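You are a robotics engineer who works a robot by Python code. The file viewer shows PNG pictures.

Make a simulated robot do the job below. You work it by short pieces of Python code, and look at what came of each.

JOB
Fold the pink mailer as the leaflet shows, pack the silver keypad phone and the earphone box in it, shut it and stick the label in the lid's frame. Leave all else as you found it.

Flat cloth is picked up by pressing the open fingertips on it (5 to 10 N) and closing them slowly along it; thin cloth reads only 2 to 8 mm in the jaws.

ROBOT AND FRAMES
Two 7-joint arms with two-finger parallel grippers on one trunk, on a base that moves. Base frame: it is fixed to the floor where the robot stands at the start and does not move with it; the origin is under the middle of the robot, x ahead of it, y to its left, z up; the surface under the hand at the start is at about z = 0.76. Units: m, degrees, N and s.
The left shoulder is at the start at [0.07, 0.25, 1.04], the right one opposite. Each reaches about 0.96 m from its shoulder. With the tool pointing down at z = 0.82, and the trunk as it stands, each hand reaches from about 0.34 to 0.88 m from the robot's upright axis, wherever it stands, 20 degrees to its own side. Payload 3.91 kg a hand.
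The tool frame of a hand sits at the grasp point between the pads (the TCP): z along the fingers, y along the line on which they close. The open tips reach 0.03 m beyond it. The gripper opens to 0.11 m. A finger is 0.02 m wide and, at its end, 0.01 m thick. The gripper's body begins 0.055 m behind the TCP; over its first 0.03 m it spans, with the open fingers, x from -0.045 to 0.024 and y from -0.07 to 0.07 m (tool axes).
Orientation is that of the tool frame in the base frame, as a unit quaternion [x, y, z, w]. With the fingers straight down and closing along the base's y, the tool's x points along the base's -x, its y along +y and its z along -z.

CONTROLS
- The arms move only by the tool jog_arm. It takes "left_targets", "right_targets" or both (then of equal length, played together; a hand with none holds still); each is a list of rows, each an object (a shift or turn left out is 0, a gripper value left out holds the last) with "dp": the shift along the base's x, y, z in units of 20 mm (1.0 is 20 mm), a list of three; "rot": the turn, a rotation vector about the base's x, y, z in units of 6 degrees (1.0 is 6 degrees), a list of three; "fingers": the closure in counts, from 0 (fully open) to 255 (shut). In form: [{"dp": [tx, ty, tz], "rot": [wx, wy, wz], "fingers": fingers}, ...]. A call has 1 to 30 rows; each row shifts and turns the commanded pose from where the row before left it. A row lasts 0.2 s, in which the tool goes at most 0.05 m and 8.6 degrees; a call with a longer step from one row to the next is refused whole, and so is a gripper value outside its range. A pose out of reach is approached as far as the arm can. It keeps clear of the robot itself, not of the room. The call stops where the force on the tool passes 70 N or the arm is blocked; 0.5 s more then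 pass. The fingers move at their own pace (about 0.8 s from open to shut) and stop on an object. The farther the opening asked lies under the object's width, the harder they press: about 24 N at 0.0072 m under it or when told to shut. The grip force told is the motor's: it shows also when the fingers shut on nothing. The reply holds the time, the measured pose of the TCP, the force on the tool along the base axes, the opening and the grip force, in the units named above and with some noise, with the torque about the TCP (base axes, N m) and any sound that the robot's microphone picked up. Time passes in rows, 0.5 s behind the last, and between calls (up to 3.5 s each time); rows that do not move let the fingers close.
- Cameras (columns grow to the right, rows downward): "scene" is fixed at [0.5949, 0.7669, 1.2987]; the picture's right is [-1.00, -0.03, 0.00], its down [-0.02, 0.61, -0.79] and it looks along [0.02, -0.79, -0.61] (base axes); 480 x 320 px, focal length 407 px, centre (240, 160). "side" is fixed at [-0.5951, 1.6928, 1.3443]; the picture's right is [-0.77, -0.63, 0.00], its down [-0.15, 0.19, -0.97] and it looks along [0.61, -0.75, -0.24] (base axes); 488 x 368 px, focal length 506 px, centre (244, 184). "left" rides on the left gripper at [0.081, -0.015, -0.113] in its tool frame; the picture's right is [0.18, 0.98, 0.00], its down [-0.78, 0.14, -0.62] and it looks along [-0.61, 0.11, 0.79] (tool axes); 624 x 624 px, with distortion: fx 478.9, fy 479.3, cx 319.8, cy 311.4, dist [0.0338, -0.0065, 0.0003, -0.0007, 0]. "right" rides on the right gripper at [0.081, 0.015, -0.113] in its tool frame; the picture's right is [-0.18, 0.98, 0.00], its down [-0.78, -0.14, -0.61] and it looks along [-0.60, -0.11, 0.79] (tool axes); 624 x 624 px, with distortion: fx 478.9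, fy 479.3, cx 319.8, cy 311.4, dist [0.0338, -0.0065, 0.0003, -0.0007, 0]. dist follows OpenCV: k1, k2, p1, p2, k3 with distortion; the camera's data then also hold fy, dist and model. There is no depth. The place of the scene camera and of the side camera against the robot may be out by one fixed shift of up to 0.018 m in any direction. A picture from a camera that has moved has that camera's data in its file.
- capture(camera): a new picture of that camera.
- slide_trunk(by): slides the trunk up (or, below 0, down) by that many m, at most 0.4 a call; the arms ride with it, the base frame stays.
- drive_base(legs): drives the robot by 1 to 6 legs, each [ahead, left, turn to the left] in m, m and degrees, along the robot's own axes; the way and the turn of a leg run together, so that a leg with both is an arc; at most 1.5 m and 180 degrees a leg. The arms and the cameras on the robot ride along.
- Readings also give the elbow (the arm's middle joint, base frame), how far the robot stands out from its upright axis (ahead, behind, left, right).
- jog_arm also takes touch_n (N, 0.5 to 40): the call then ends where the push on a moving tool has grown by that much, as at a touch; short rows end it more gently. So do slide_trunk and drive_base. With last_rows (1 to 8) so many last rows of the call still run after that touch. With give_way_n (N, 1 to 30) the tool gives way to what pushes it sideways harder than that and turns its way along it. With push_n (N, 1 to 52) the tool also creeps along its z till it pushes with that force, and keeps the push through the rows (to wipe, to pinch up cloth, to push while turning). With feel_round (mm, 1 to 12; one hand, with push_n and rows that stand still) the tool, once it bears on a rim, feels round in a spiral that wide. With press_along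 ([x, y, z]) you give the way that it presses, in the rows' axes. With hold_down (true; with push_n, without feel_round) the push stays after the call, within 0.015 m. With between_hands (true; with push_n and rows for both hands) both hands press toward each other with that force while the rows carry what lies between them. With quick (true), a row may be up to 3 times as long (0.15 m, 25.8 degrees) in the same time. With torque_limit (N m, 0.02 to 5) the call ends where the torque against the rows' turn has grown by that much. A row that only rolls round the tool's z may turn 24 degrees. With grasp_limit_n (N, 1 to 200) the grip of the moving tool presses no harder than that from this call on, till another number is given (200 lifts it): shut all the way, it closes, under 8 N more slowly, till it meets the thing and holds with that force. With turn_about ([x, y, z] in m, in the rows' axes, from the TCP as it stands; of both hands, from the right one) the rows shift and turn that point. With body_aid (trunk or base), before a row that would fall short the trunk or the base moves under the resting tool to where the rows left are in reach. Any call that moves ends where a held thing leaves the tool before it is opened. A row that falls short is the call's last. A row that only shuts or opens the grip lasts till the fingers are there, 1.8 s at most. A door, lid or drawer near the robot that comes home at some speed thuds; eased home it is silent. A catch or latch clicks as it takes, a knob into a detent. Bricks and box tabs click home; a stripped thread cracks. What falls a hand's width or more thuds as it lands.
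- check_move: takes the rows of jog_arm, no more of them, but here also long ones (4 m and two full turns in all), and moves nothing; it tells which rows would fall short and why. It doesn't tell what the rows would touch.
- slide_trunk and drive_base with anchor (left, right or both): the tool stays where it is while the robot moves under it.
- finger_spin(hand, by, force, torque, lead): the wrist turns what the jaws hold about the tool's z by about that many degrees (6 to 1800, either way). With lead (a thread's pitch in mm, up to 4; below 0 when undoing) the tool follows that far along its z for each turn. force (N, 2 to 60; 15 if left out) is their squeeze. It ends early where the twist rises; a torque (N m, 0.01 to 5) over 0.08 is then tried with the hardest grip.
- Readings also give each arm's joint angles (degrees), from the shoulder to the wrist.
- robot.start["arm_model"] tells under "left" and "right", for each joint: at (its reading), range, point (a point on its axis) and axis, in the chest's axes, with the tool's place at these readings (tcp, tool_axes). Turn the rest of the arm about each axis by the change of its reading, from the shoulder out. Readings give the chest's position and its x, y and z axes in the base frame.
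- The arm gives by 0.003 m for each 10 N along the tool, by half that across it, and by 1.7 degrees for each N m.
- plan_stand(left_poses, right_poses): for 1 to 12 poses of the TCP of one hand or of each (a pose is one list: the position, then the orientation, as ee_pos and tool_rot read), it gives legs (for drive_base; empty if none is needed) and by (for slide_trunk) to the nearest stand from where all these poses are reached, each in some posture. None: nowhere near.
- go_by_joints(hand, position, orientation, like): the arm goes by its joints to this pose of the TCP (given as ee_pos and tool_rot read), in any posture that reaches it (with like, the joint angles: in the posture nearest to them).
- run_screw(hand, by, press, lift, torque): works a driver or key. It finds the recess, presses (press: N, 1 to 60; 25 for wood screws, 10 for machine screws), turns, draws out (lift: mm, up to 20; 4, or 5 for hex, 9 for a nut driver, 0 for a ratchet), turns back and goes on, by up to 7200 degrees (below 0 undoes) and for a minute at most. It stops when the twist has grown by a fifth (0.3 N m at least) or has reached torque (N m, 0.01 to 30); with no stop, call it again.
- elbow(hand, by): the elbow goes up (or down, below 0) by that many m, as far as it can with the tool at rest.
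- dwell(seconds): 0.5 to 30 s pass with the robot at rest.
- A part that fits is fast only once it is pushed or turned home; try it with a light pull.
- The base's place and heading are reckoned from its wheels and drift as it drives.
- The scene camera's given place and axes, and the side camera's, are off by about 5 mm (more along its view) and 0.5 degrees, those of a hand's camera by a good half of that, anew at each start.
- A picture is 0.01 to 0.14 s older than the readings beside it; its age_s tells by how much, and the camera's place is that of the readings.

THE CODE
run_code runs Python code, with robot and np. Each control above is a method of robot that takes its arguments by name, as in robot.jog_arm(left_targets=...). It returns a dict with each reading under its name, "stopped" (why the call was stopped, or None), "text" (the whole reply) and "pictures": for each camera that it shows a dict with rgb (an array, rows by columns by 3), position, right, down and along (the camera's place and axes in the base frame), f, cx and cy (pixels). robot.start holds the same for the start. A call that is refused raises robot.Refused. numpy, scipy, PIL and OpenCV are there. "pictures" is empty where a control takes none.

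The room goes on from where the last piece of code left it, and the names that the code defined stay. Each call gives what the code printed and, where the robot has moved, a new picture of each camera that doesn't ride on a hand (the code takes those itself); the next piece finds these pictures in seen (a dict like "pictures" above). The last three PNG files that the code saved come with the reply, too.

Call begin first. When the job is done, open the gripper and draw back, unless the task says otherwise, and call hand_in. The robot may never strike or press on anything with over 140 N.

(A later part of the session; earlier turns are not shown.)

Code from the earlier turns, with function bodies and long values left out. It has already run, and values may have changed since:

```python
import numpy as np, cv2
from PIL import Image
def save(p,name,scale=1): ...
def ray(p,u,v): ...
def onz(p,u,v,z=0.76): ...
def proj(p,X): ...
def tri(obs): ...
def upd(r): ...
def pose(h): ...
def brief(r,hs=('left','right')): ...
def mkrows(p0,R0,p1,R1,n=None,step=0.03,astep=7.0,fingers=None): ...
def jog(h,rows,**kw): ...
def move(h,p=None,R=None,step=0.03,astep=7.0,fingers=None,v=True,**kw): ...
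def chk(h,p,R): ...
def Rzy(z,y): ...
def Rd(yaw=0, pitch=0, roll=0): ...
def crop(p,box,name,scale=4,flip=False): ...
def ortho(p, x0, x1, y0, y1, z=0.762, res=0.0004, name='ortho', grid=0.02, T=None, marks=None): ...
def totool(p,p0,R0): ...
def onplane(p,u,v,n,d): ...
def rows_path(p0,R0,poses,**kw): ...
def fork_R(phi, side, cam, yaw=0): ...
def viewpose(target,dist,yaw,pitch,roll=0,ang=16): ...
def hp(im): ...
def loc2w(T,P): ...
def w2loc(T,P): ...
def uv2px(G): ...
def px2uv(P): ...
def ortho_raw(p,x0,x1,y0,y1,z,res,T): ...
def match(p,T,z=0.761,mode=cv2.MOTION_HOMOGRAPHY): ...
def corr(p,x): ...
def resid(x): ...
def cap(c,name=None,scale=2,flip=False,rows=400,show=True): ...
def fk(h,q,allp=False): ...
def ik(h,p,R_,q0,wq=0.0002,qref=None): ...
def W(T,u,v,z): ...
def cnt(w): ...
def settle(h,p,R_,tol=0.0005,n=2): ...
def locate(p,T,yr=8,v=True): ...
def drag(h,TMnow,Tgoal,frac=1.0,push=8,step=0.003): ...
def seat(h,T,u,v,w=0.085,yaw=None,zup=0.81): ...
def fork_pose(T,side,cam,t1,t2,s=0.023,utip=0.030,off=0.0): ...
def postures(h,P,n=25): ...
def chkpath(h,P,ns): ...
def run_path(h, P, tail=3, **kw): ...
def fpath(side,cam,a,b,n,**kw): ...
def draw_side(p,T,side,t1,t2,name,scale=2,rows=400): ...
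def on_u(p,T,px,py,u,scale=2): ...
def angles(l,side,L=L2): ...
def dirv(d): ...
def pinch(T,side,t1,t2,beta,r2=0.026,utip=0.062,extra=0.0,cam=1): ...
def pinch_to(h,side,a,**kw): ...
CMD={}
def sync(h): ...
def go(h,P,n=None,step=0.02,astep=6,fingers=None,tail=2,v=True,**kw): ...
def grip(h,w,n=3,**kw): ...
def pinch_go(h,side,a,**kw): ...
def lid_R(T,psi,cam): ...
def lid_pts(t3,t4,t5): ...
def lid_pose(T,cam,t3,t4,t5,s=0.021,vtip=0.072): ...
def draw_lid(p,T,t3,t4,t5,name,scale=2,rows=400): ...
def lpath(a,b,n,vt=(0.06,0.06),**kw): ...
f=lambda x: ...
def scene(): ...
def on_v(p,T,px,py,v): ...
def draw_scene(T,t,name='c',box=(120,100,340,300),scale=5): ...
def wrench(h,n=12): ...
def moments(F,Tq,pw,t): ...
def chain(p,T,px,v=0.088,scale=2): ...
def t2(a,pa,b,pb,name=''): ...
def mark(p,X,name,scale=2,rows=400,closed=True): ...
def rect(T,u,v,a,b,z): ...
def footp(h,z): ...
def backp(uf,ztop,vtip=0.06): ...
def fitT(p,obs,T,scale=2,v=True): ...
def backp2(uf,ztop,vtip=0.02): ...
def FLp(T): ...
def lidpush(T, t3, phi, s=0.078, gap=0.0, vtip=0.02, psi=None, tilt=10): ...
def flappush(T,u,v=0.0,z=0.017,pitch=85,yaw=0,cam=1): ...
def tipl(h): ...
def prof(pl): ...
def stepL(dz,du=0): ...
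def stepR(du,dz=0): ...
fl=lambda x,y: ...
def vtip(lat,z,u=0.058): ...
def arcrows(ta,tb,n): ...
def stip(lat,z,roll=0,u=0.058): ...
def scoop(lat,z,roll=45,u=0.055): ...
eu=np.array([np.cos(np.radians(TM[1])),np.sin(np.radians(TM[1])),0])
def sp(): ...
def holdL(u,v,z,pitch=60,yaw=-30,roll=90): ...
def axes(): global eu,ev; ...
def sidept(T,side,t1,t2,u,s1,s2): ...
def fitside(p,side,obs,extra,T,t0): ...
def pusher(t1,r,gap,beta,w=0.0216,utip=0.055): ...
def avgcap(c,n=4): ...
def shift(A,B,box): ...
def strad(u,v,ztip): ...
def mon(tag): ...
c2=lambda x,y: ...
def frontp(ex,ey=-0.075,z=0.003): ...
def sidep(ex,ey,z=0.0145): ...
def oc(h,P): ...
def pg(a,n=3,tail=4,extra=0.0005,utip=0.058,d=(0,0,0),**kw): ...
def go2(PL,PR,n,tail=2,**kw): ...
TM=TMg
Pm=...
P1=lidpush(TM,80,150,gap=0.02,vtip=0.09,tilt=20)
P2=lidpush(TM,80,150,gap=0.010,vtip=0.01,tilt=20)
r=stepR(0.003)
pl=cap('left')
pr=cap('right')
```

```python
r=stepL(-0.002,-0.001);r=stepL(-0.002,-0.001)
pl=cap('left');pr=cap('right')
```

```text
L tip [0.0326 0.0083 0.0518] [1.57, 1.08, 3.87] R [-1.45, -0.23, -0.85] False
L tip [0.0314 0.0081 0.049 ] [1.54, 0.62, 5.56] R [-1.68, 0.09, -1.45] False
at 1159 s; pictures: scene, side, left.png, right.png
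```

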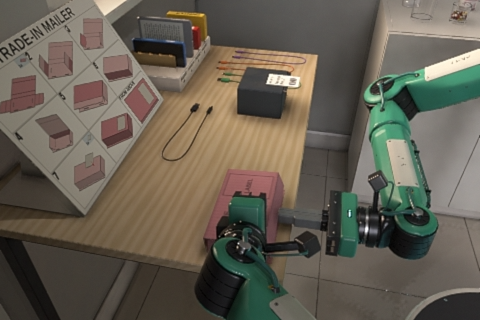

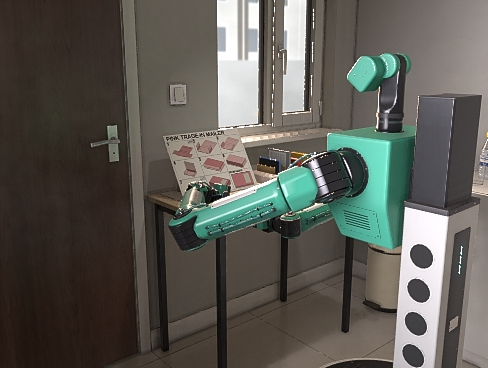

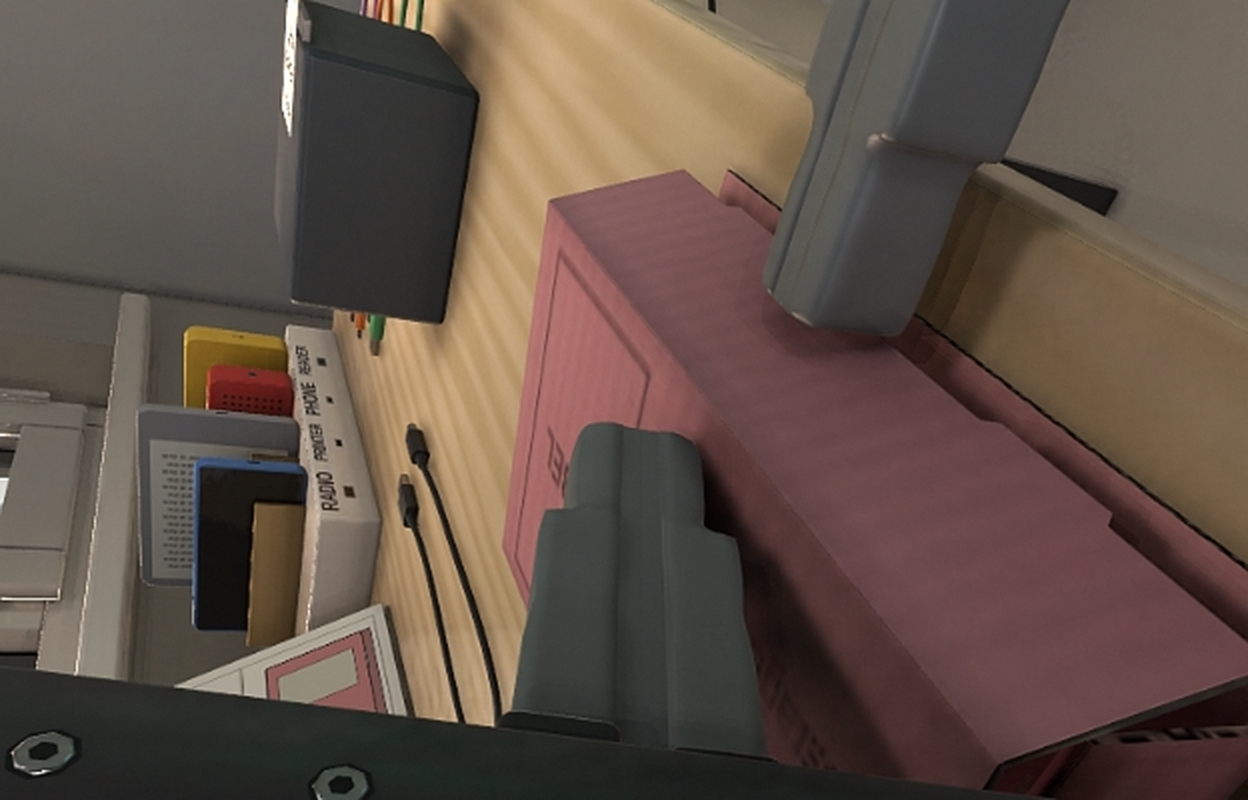

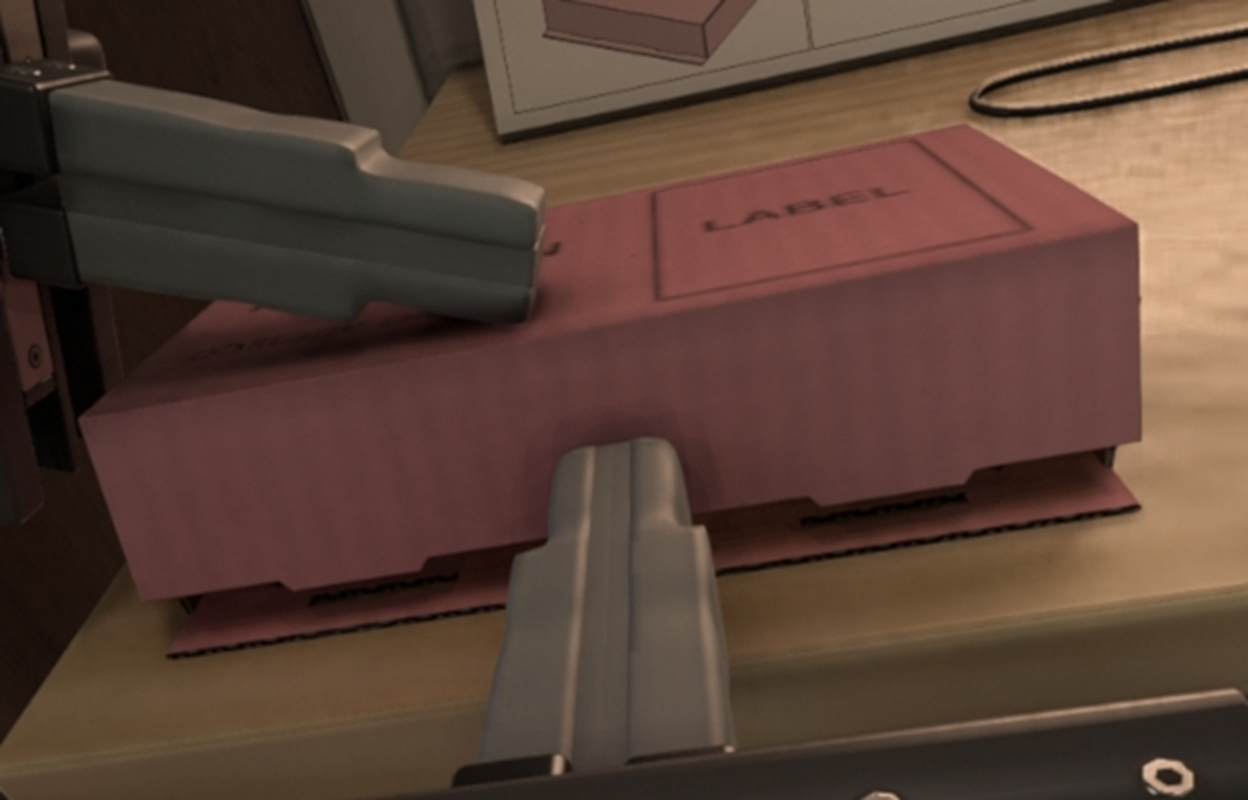

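```python
r=stepR(0.002);r=stepR(0.002)
pl=cap('left');pr=cap('right')
```

```text
R tip [ 0.0016 -0.0009  0.0182] [-2.39, 0.25, -1.94] L [1.65, 0.77, 5.36] False
R tip [ 0.0049 -0.0009  0.018 ] [-3.04, -0.82, -1.69] L [0.77, 1.26, 5.2] False
at 1161 s; pictures: scene, side, left.png, right.png
```

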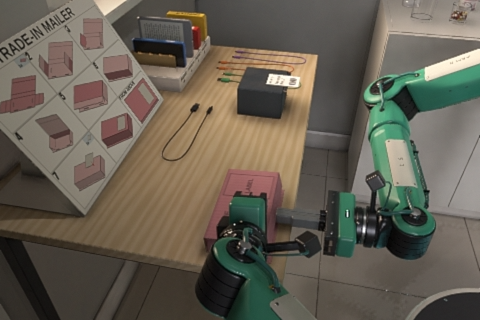

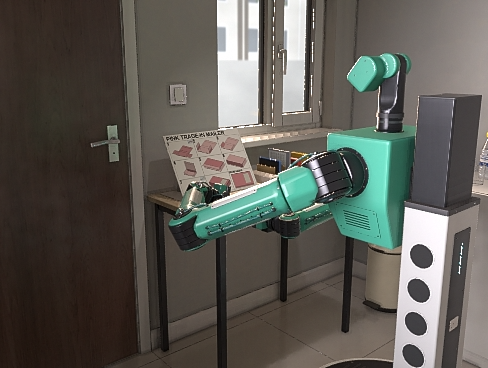

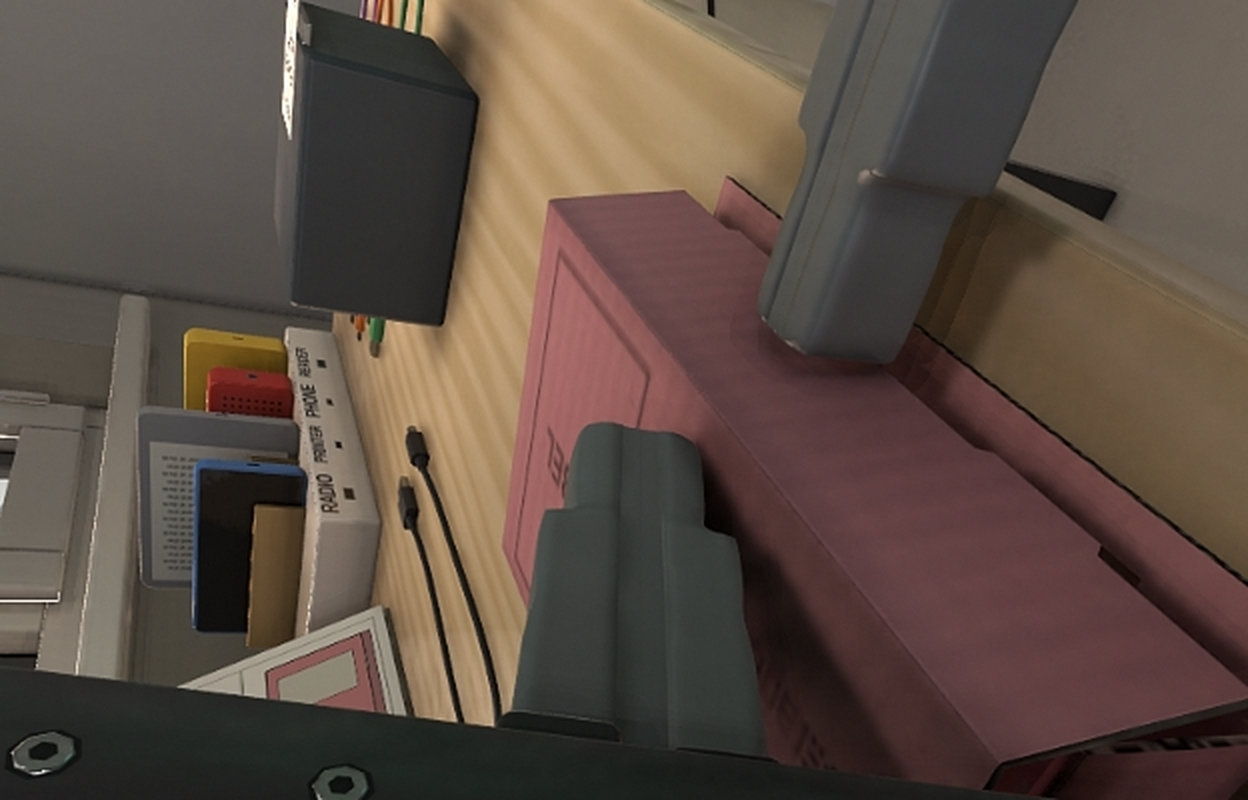

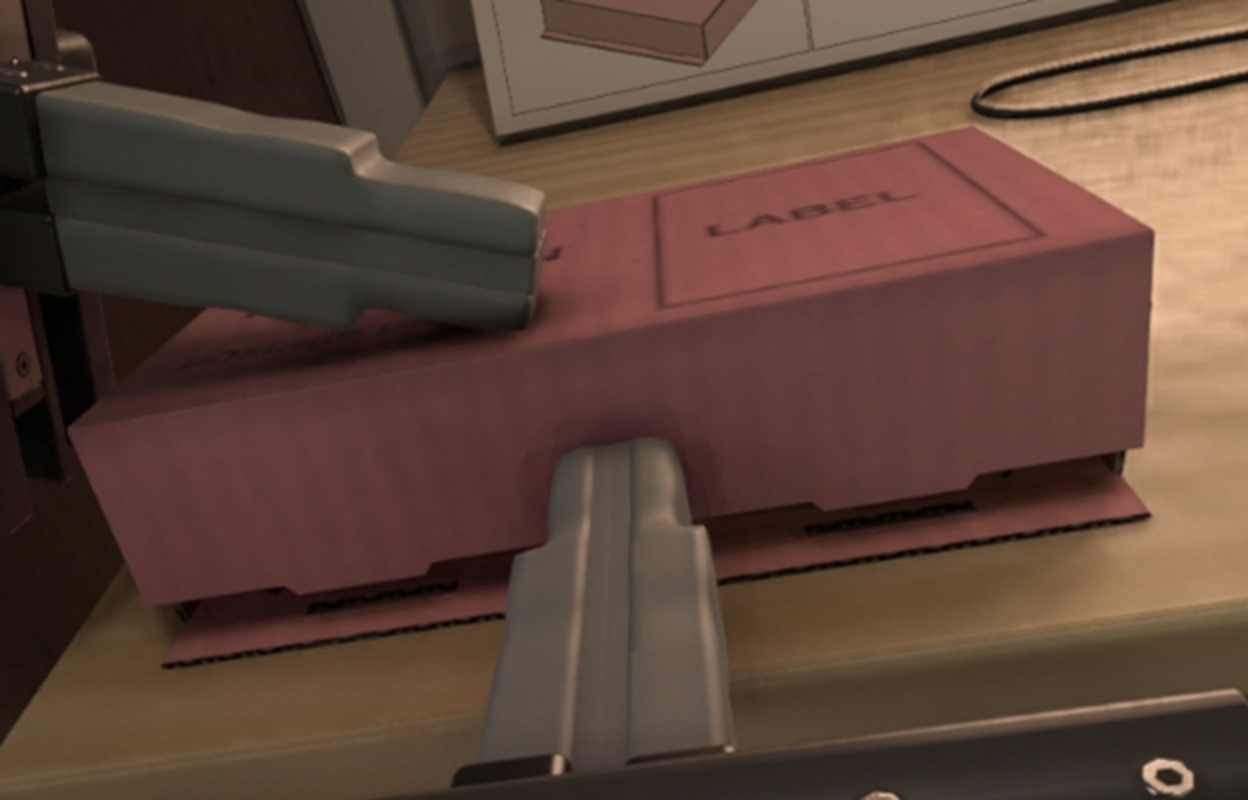

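```python
Q=chain(pl,TM,[(503,546),(550,199),(684,190)],v=-0.0893);print(on_v(pl,TM,727/2-.25,177/2-.25,-0.0893))
r=stepR(0.002,-0.0005);r=stepR(0.002,-0.0005)
pl=cap('left');pr=cap('right')
```

```text
[[0.111, 0.0349], [0.0134, 0.0428], [0.0051, 0.0104]] abs [175.4 255.5] len [0.0979 0.0334]
[0.0001 0.0003]
R tip [ 0.0065 -0.0001  0.0176] [-3.1, -1.08, -1.51] L [1.02, 1.33, 5.54] False
R tip [ 0.0089 -0.0003  0.0167] [-2.89, -0.79, -1.17] L [0.98, 1.12, 5.2] False
at 1164 s; pictures: scene, side, left.png, right.png
```

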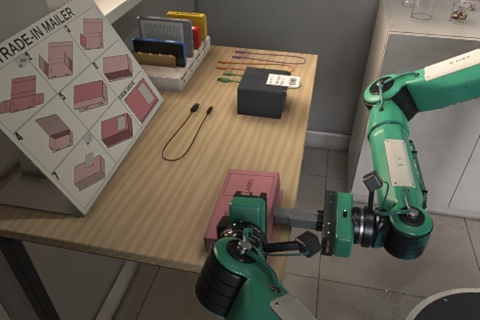

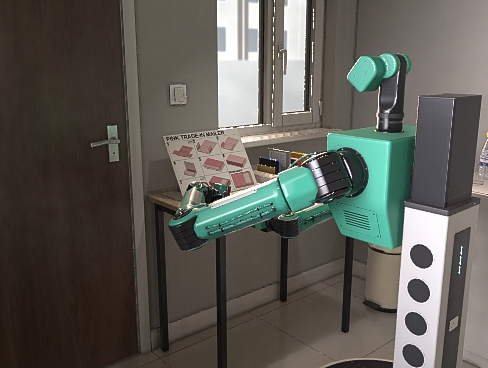

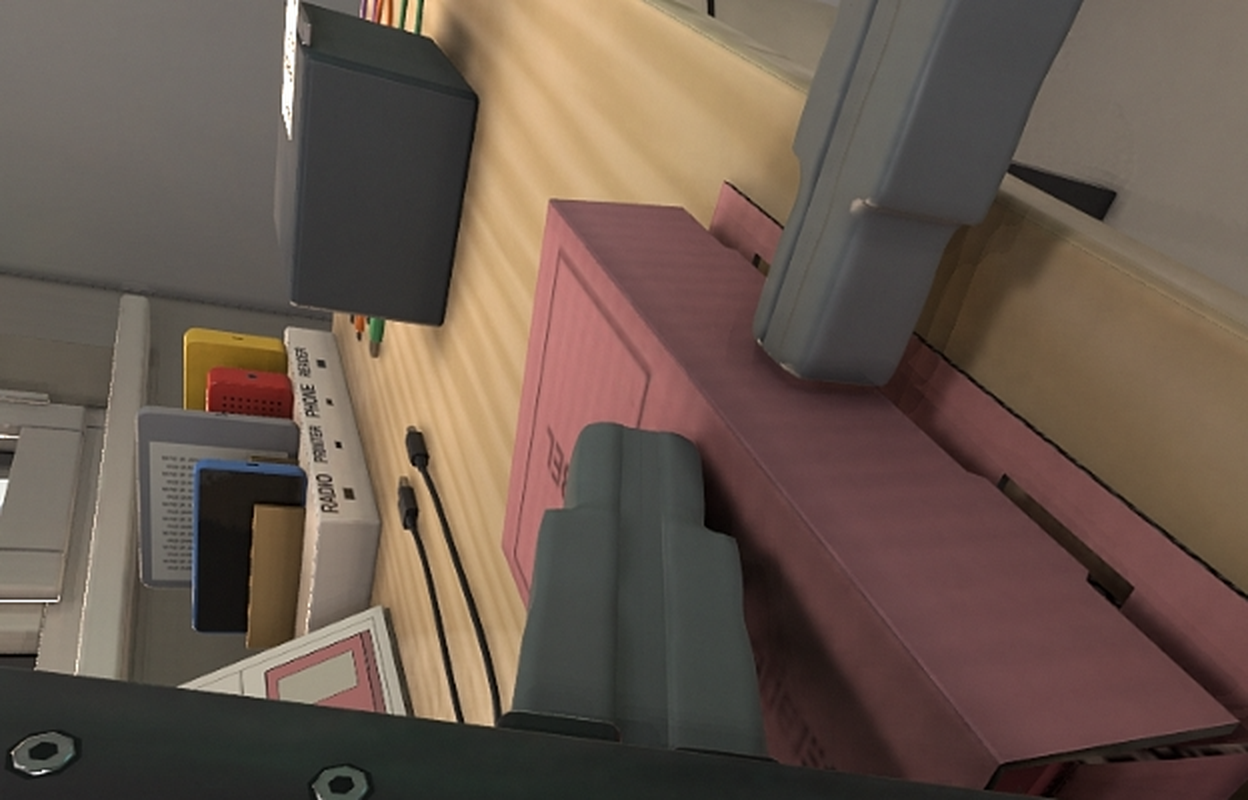

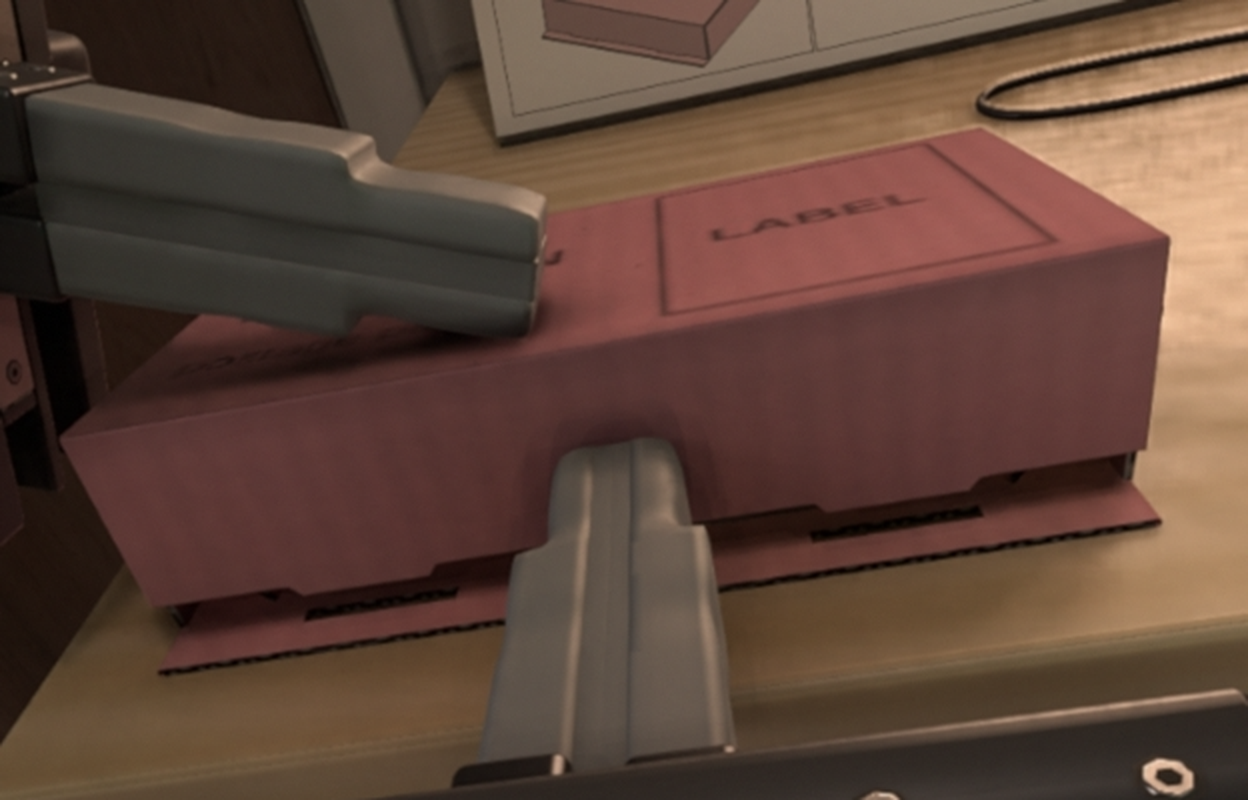

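```python
Q=chain(pl,TM,[(503,546),(550,199),(683,207)],v=-0.0893);print(on_v(pl,TM,725/2-.25,182/2-.25,-0.0893))
r=go2((CMD['left'][0]+[0,0,-0.0012],None),(CMD['right'][0]+[0,0,-0.003],None),3,tail=4)
pl=cap('left');pr=cap('right')
```

```text
[[0.111, 0.0348], [0.0134, 0.0427], [0.0089, 0.0094]] abs [175.4 262.2] len [0.0979 0.0337]
[0.0013 0.0004]
1165.4 L [0.0288 0.0065 0.0463] [-0.09, 0.34, -0.11] R [ 0.0099 -0.0006  0.0141] [-0.36, 0.26, 0.55] []
at 1165 s; pictures: scene, side, left.png, right.png
```

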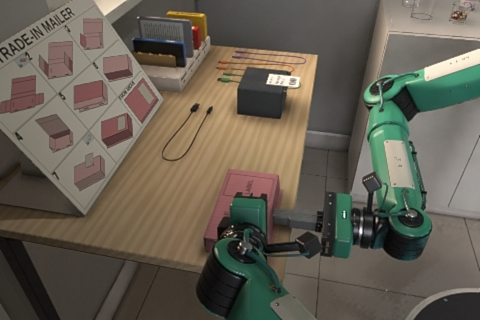

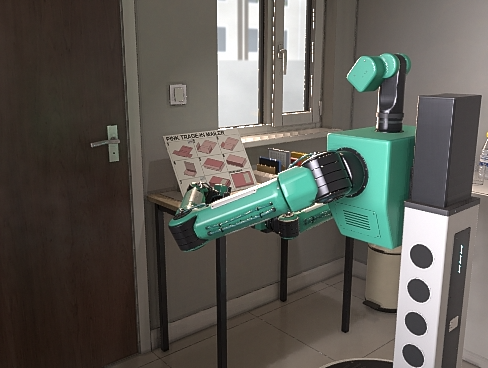

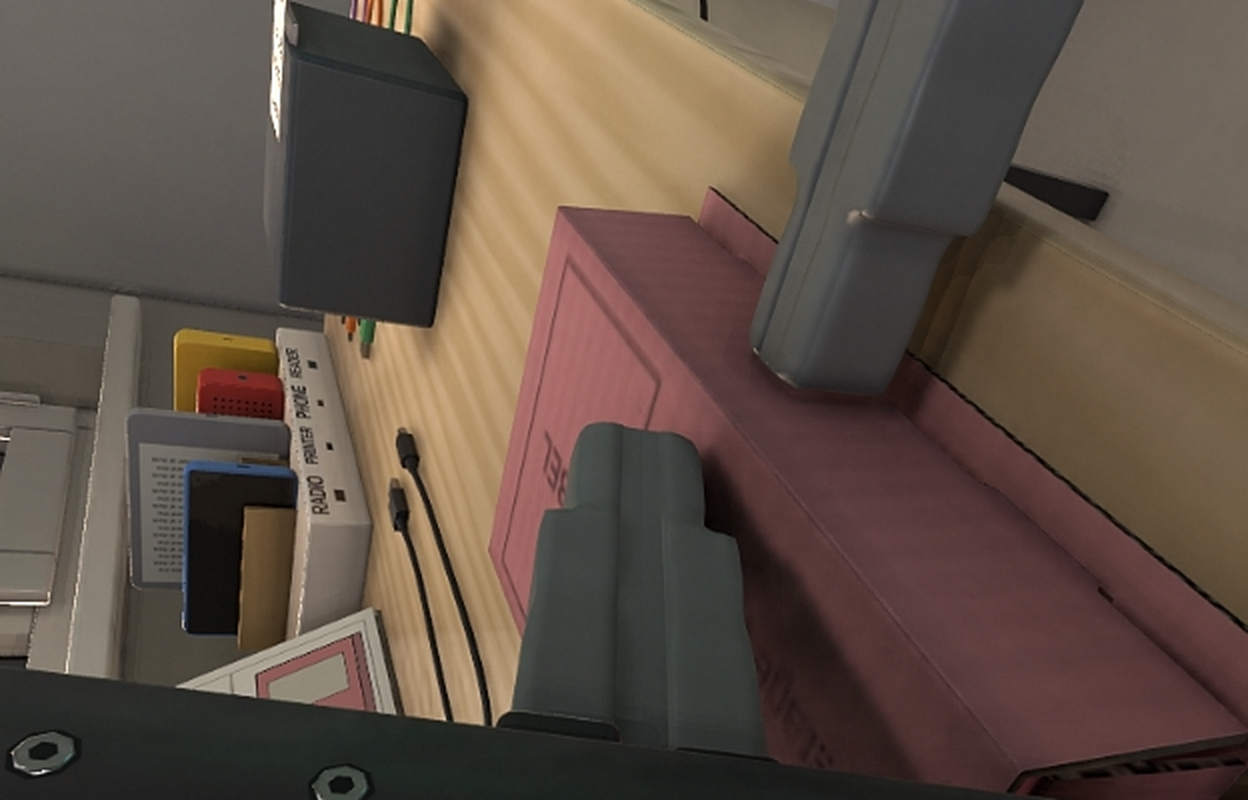

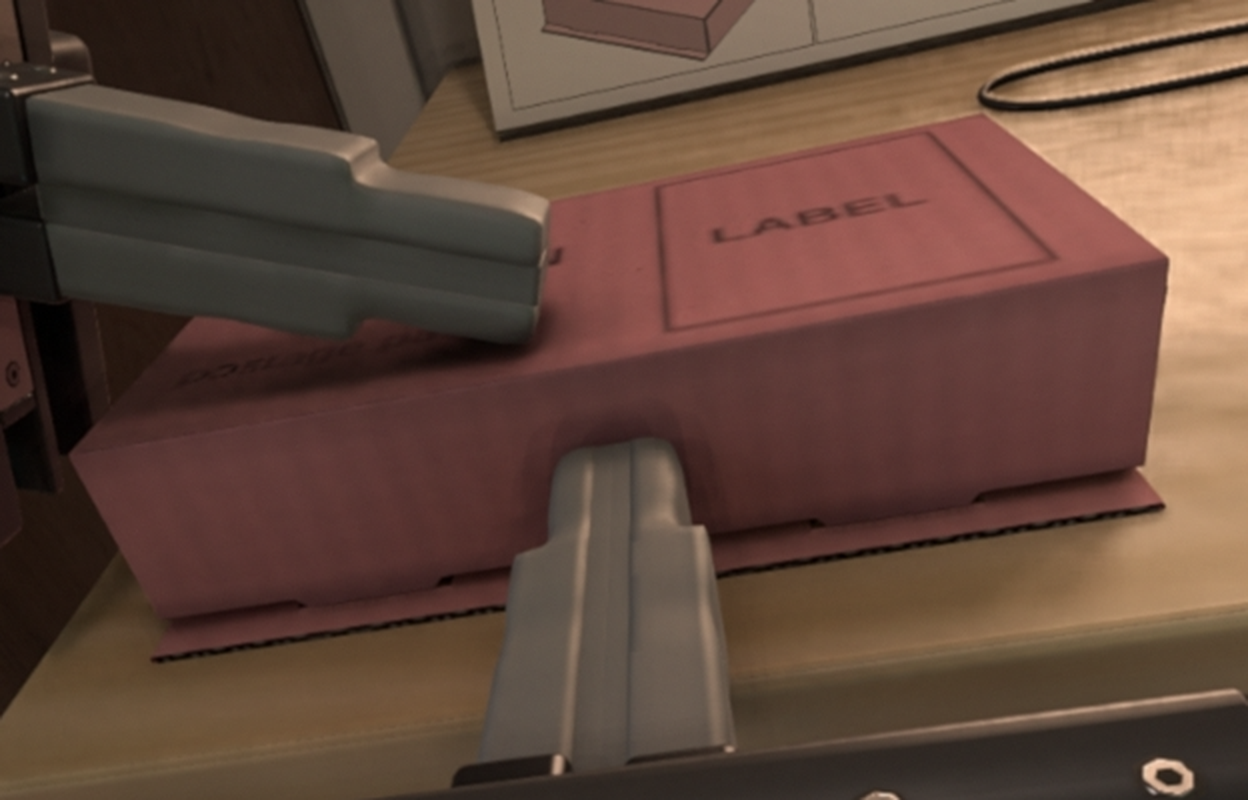

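```python
print(r['text'])
Q=chain(pl,TM,[(489,549),(559,206),(693,217)],v=-0.0893);print(on_v(pl,TM,711/2-.25,187/2-.25,-0.0893))
def avgrgb(c,n=6):
    return np.mean([robot.capture(camera=c)['pictures'][c]['rgb'].astype(np.float32) for i in range(n)],0)
def zoom(A,box,name,scale=6,gain=1.6):
    x0,y0,x1,y1=box
    im=cv2.resize(np.clip(A[y0:y1,x0:x1]*gain,0,255).astype(np.uint8),None,fx=scale,fy=scale,interpolation=cv2.INTER_CUBIC);Image.fromarray(im).save(name+'.png')
AL=avgrgb('left');AR=avgrgb('right')
zoom(AL,(440,190,624,400),'zl',5);zoom(AR,(380,200,600,300),'zr',6);zoom(AR,(60,260,280,340),'zr2',6)
```

```text
t: 1165.4
left_ee_pos: [0.5736, 0.2932, 0.8174]
left_tool_rot: [0.041, 0.816, -0.569, -0.093]
left_contact_force: [0.1, 0.0, 0.0]
left_mean force: [-0.09, 0.34, -0.11]
left_torque: [0.03, 0.02, 0.01]
left_width: 0.0
left_gripper_force: 19.2
left_joint angles: [59.2, 37.0, -65.7, 84.0, -50.1, 54.7, -157.0]
left_elbow: [0.3619, 0.7424, 0.8849]
right_ee_pos: [0.5183, 0.2673, 0.7762]
right_tool_rot: [0.717, -0.067, 0.691, 0.063]
right_contact_force: [-0.1, 0.4, 0.6]
right_mean force: [-0.36, 0.26, 0.55]
right_torque: [-0.03, -0.03, 0.03]
right_width: 0.0
right_gripper_force: 18.9
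right_joint angles: [55.9, 14.8, -94.7, 104.1, -33.2, -93.1, -85.6]
right_elbow: [0.2662, -0.0601, 0.8244]
left joints allow a turn about the tool's z of: [20.0, -360.0]
right joints allow a turn about the tool's z of: [280.0, -140.0]
trunk travel left (down, up): [-0.478, 0.462]
robot x, y, heading: [-0.0669, 0.3288, -9.3]
stands out: [0.707, 0.29, 0.562, 0.393]
chest position: [-0.0648, 0.3309, 1.0436]
chest axes: [[0.987, -0.1609, -0.004], [0.1609, 0.987, -0.0008], [0.004, 0.0002, 1.0]]
[[0.1096, 0.0337], [0.0122, 0.0353], [0.0083, 0.001]] abs [179.1 263.5] len [0.0974 0.0345]
[ 0.0008 -0.0013]
at 1165 s; pictures: zl.png, zr.png, zr2.png
```

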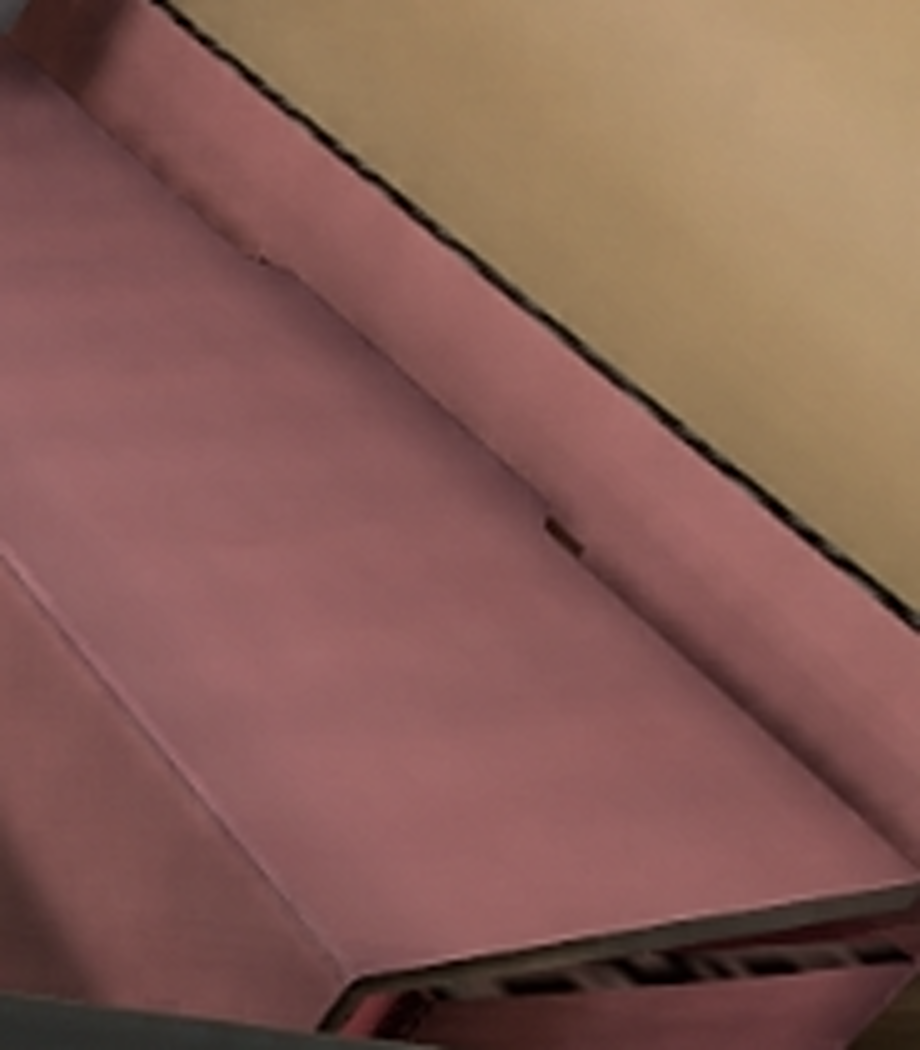

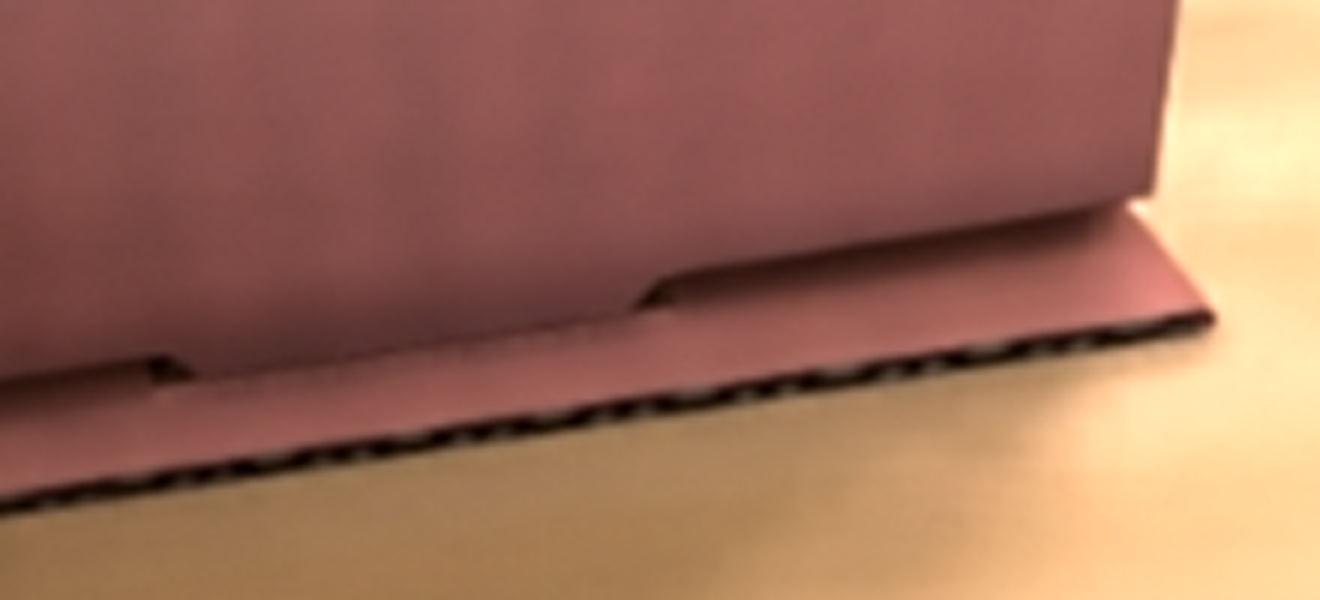

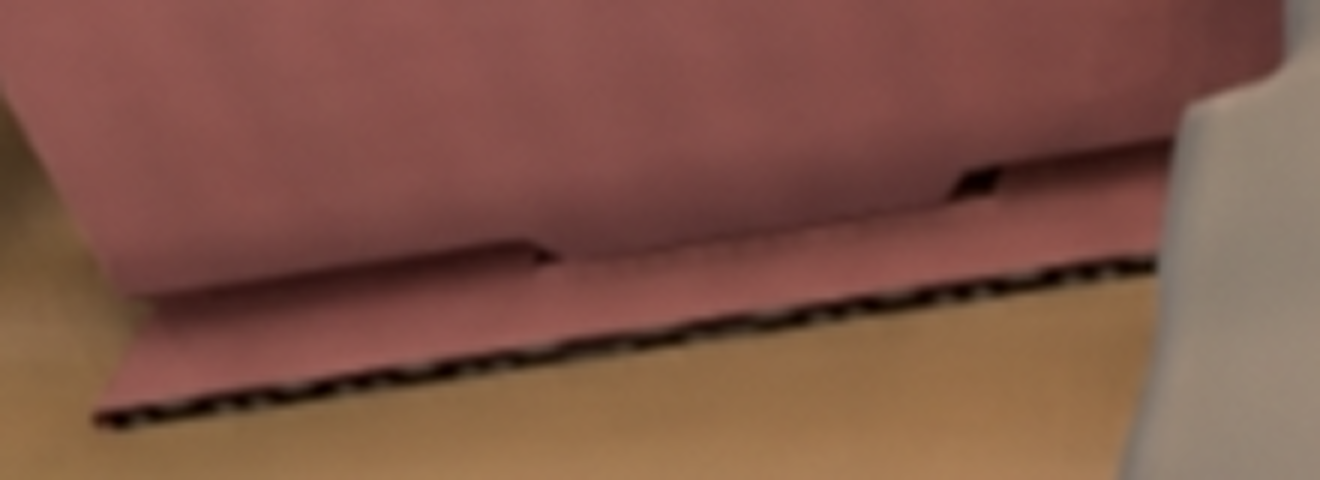

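```python
for i in range(3):
    r=stepL(-0.0012)
    if 'click' in r['text'] or r['left_mean force'][2]>4: break
print([l for l in r['text'].split('\n') if 'heard' in l])
AL=avgrgb('left',3);AR=avgrgb('right',3)
zoom(AL,(440,190,624,400),'zl',5);zoom(AR,(380,200,600,300),'zr',6);pr=cap('right')
```

```text
L tip [0.0306 0.007  0.0463] [-0.21, -0.07, 0.72] R [-0.02, 0.06, 0.17] False
L tip [0.0306 0.007  0.0459] [0.29, -1.16, 1.82] R [-0.65, -0.09, -0.15] False
L tip [0.0322 0.0061 0.046 ] [-1.5, -0.72, 3.31] R [-0.2, 0.05, -0.09] False
[]
at 1169 s; pictures: scene, side, zl.png, zr.png, right.png
```

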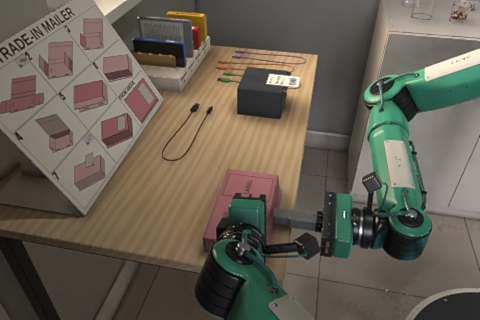

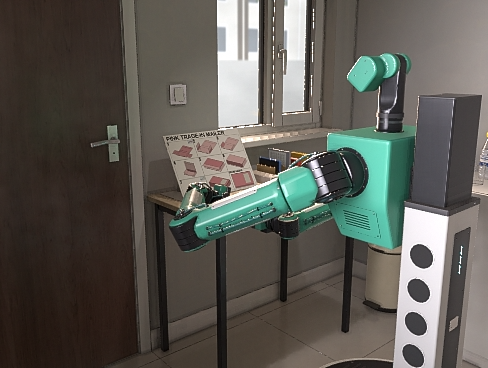

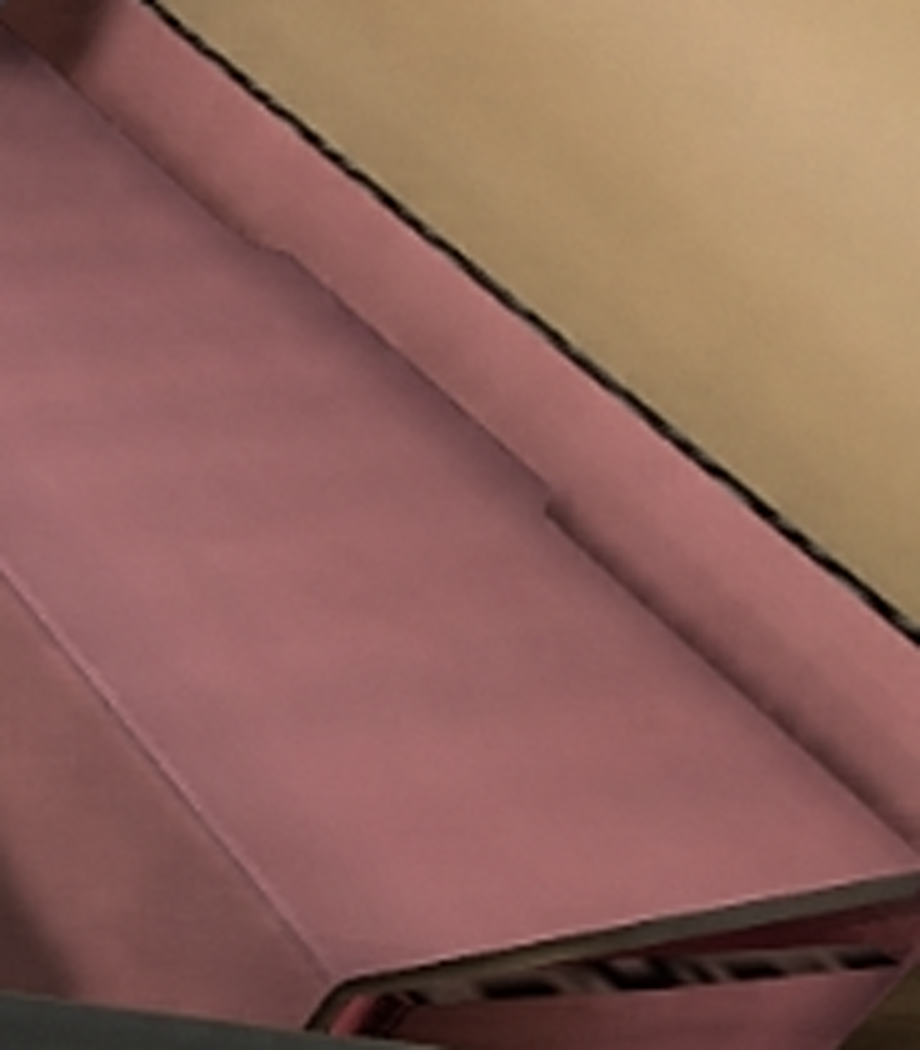

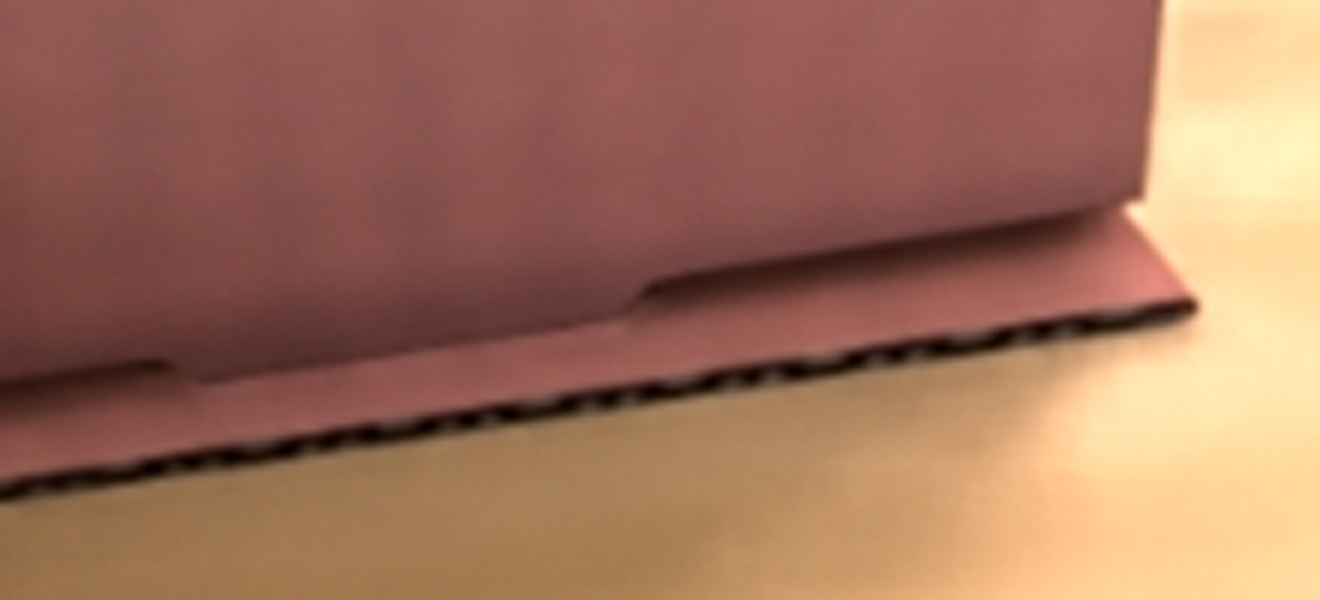

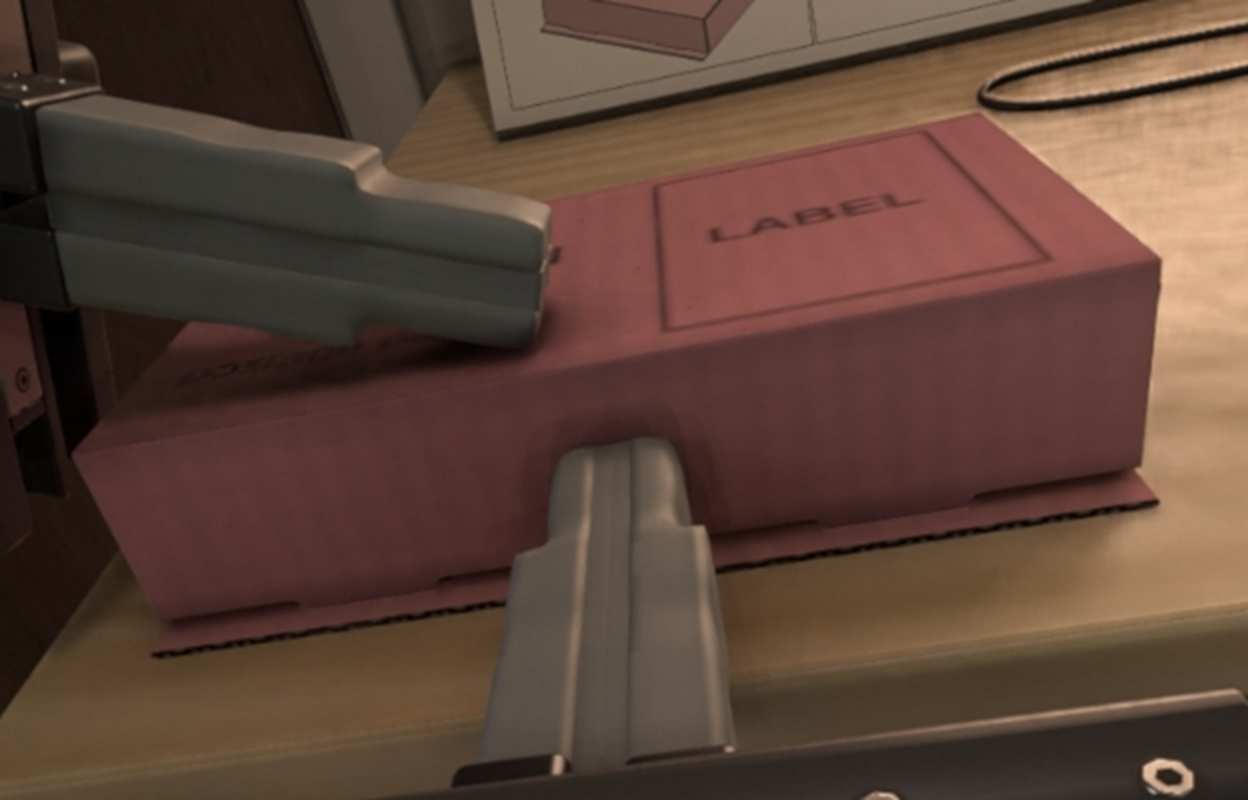

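```python
for i in range(2):
    r=stepR(0.0015)
    if 'click' in r['text']: break
print([l for l in r['text'].split('\n') if 'heard' in l])
AL=avgrgb('left',3);AR=avgrgb('right',3)
zoom(AL,(440,190,624,400),'zl',5);zoom(AR,(380,200,600,300),'zr',6);pr=cap('right')
```

```text
R tip [ 0.0098 -0.0001  0.013 ] [-1.84, 1.18, 0.19] L [0.04, 0.15, 3.35] False
R tip [ 0.0113 -0.0001  0.0132] [-1.46, -0.56, 0.76] L [0.43, 0.52, 3.68] False
[]
at 1172 s; pictures: scene, side, zl.png, zr.png, right.png
```

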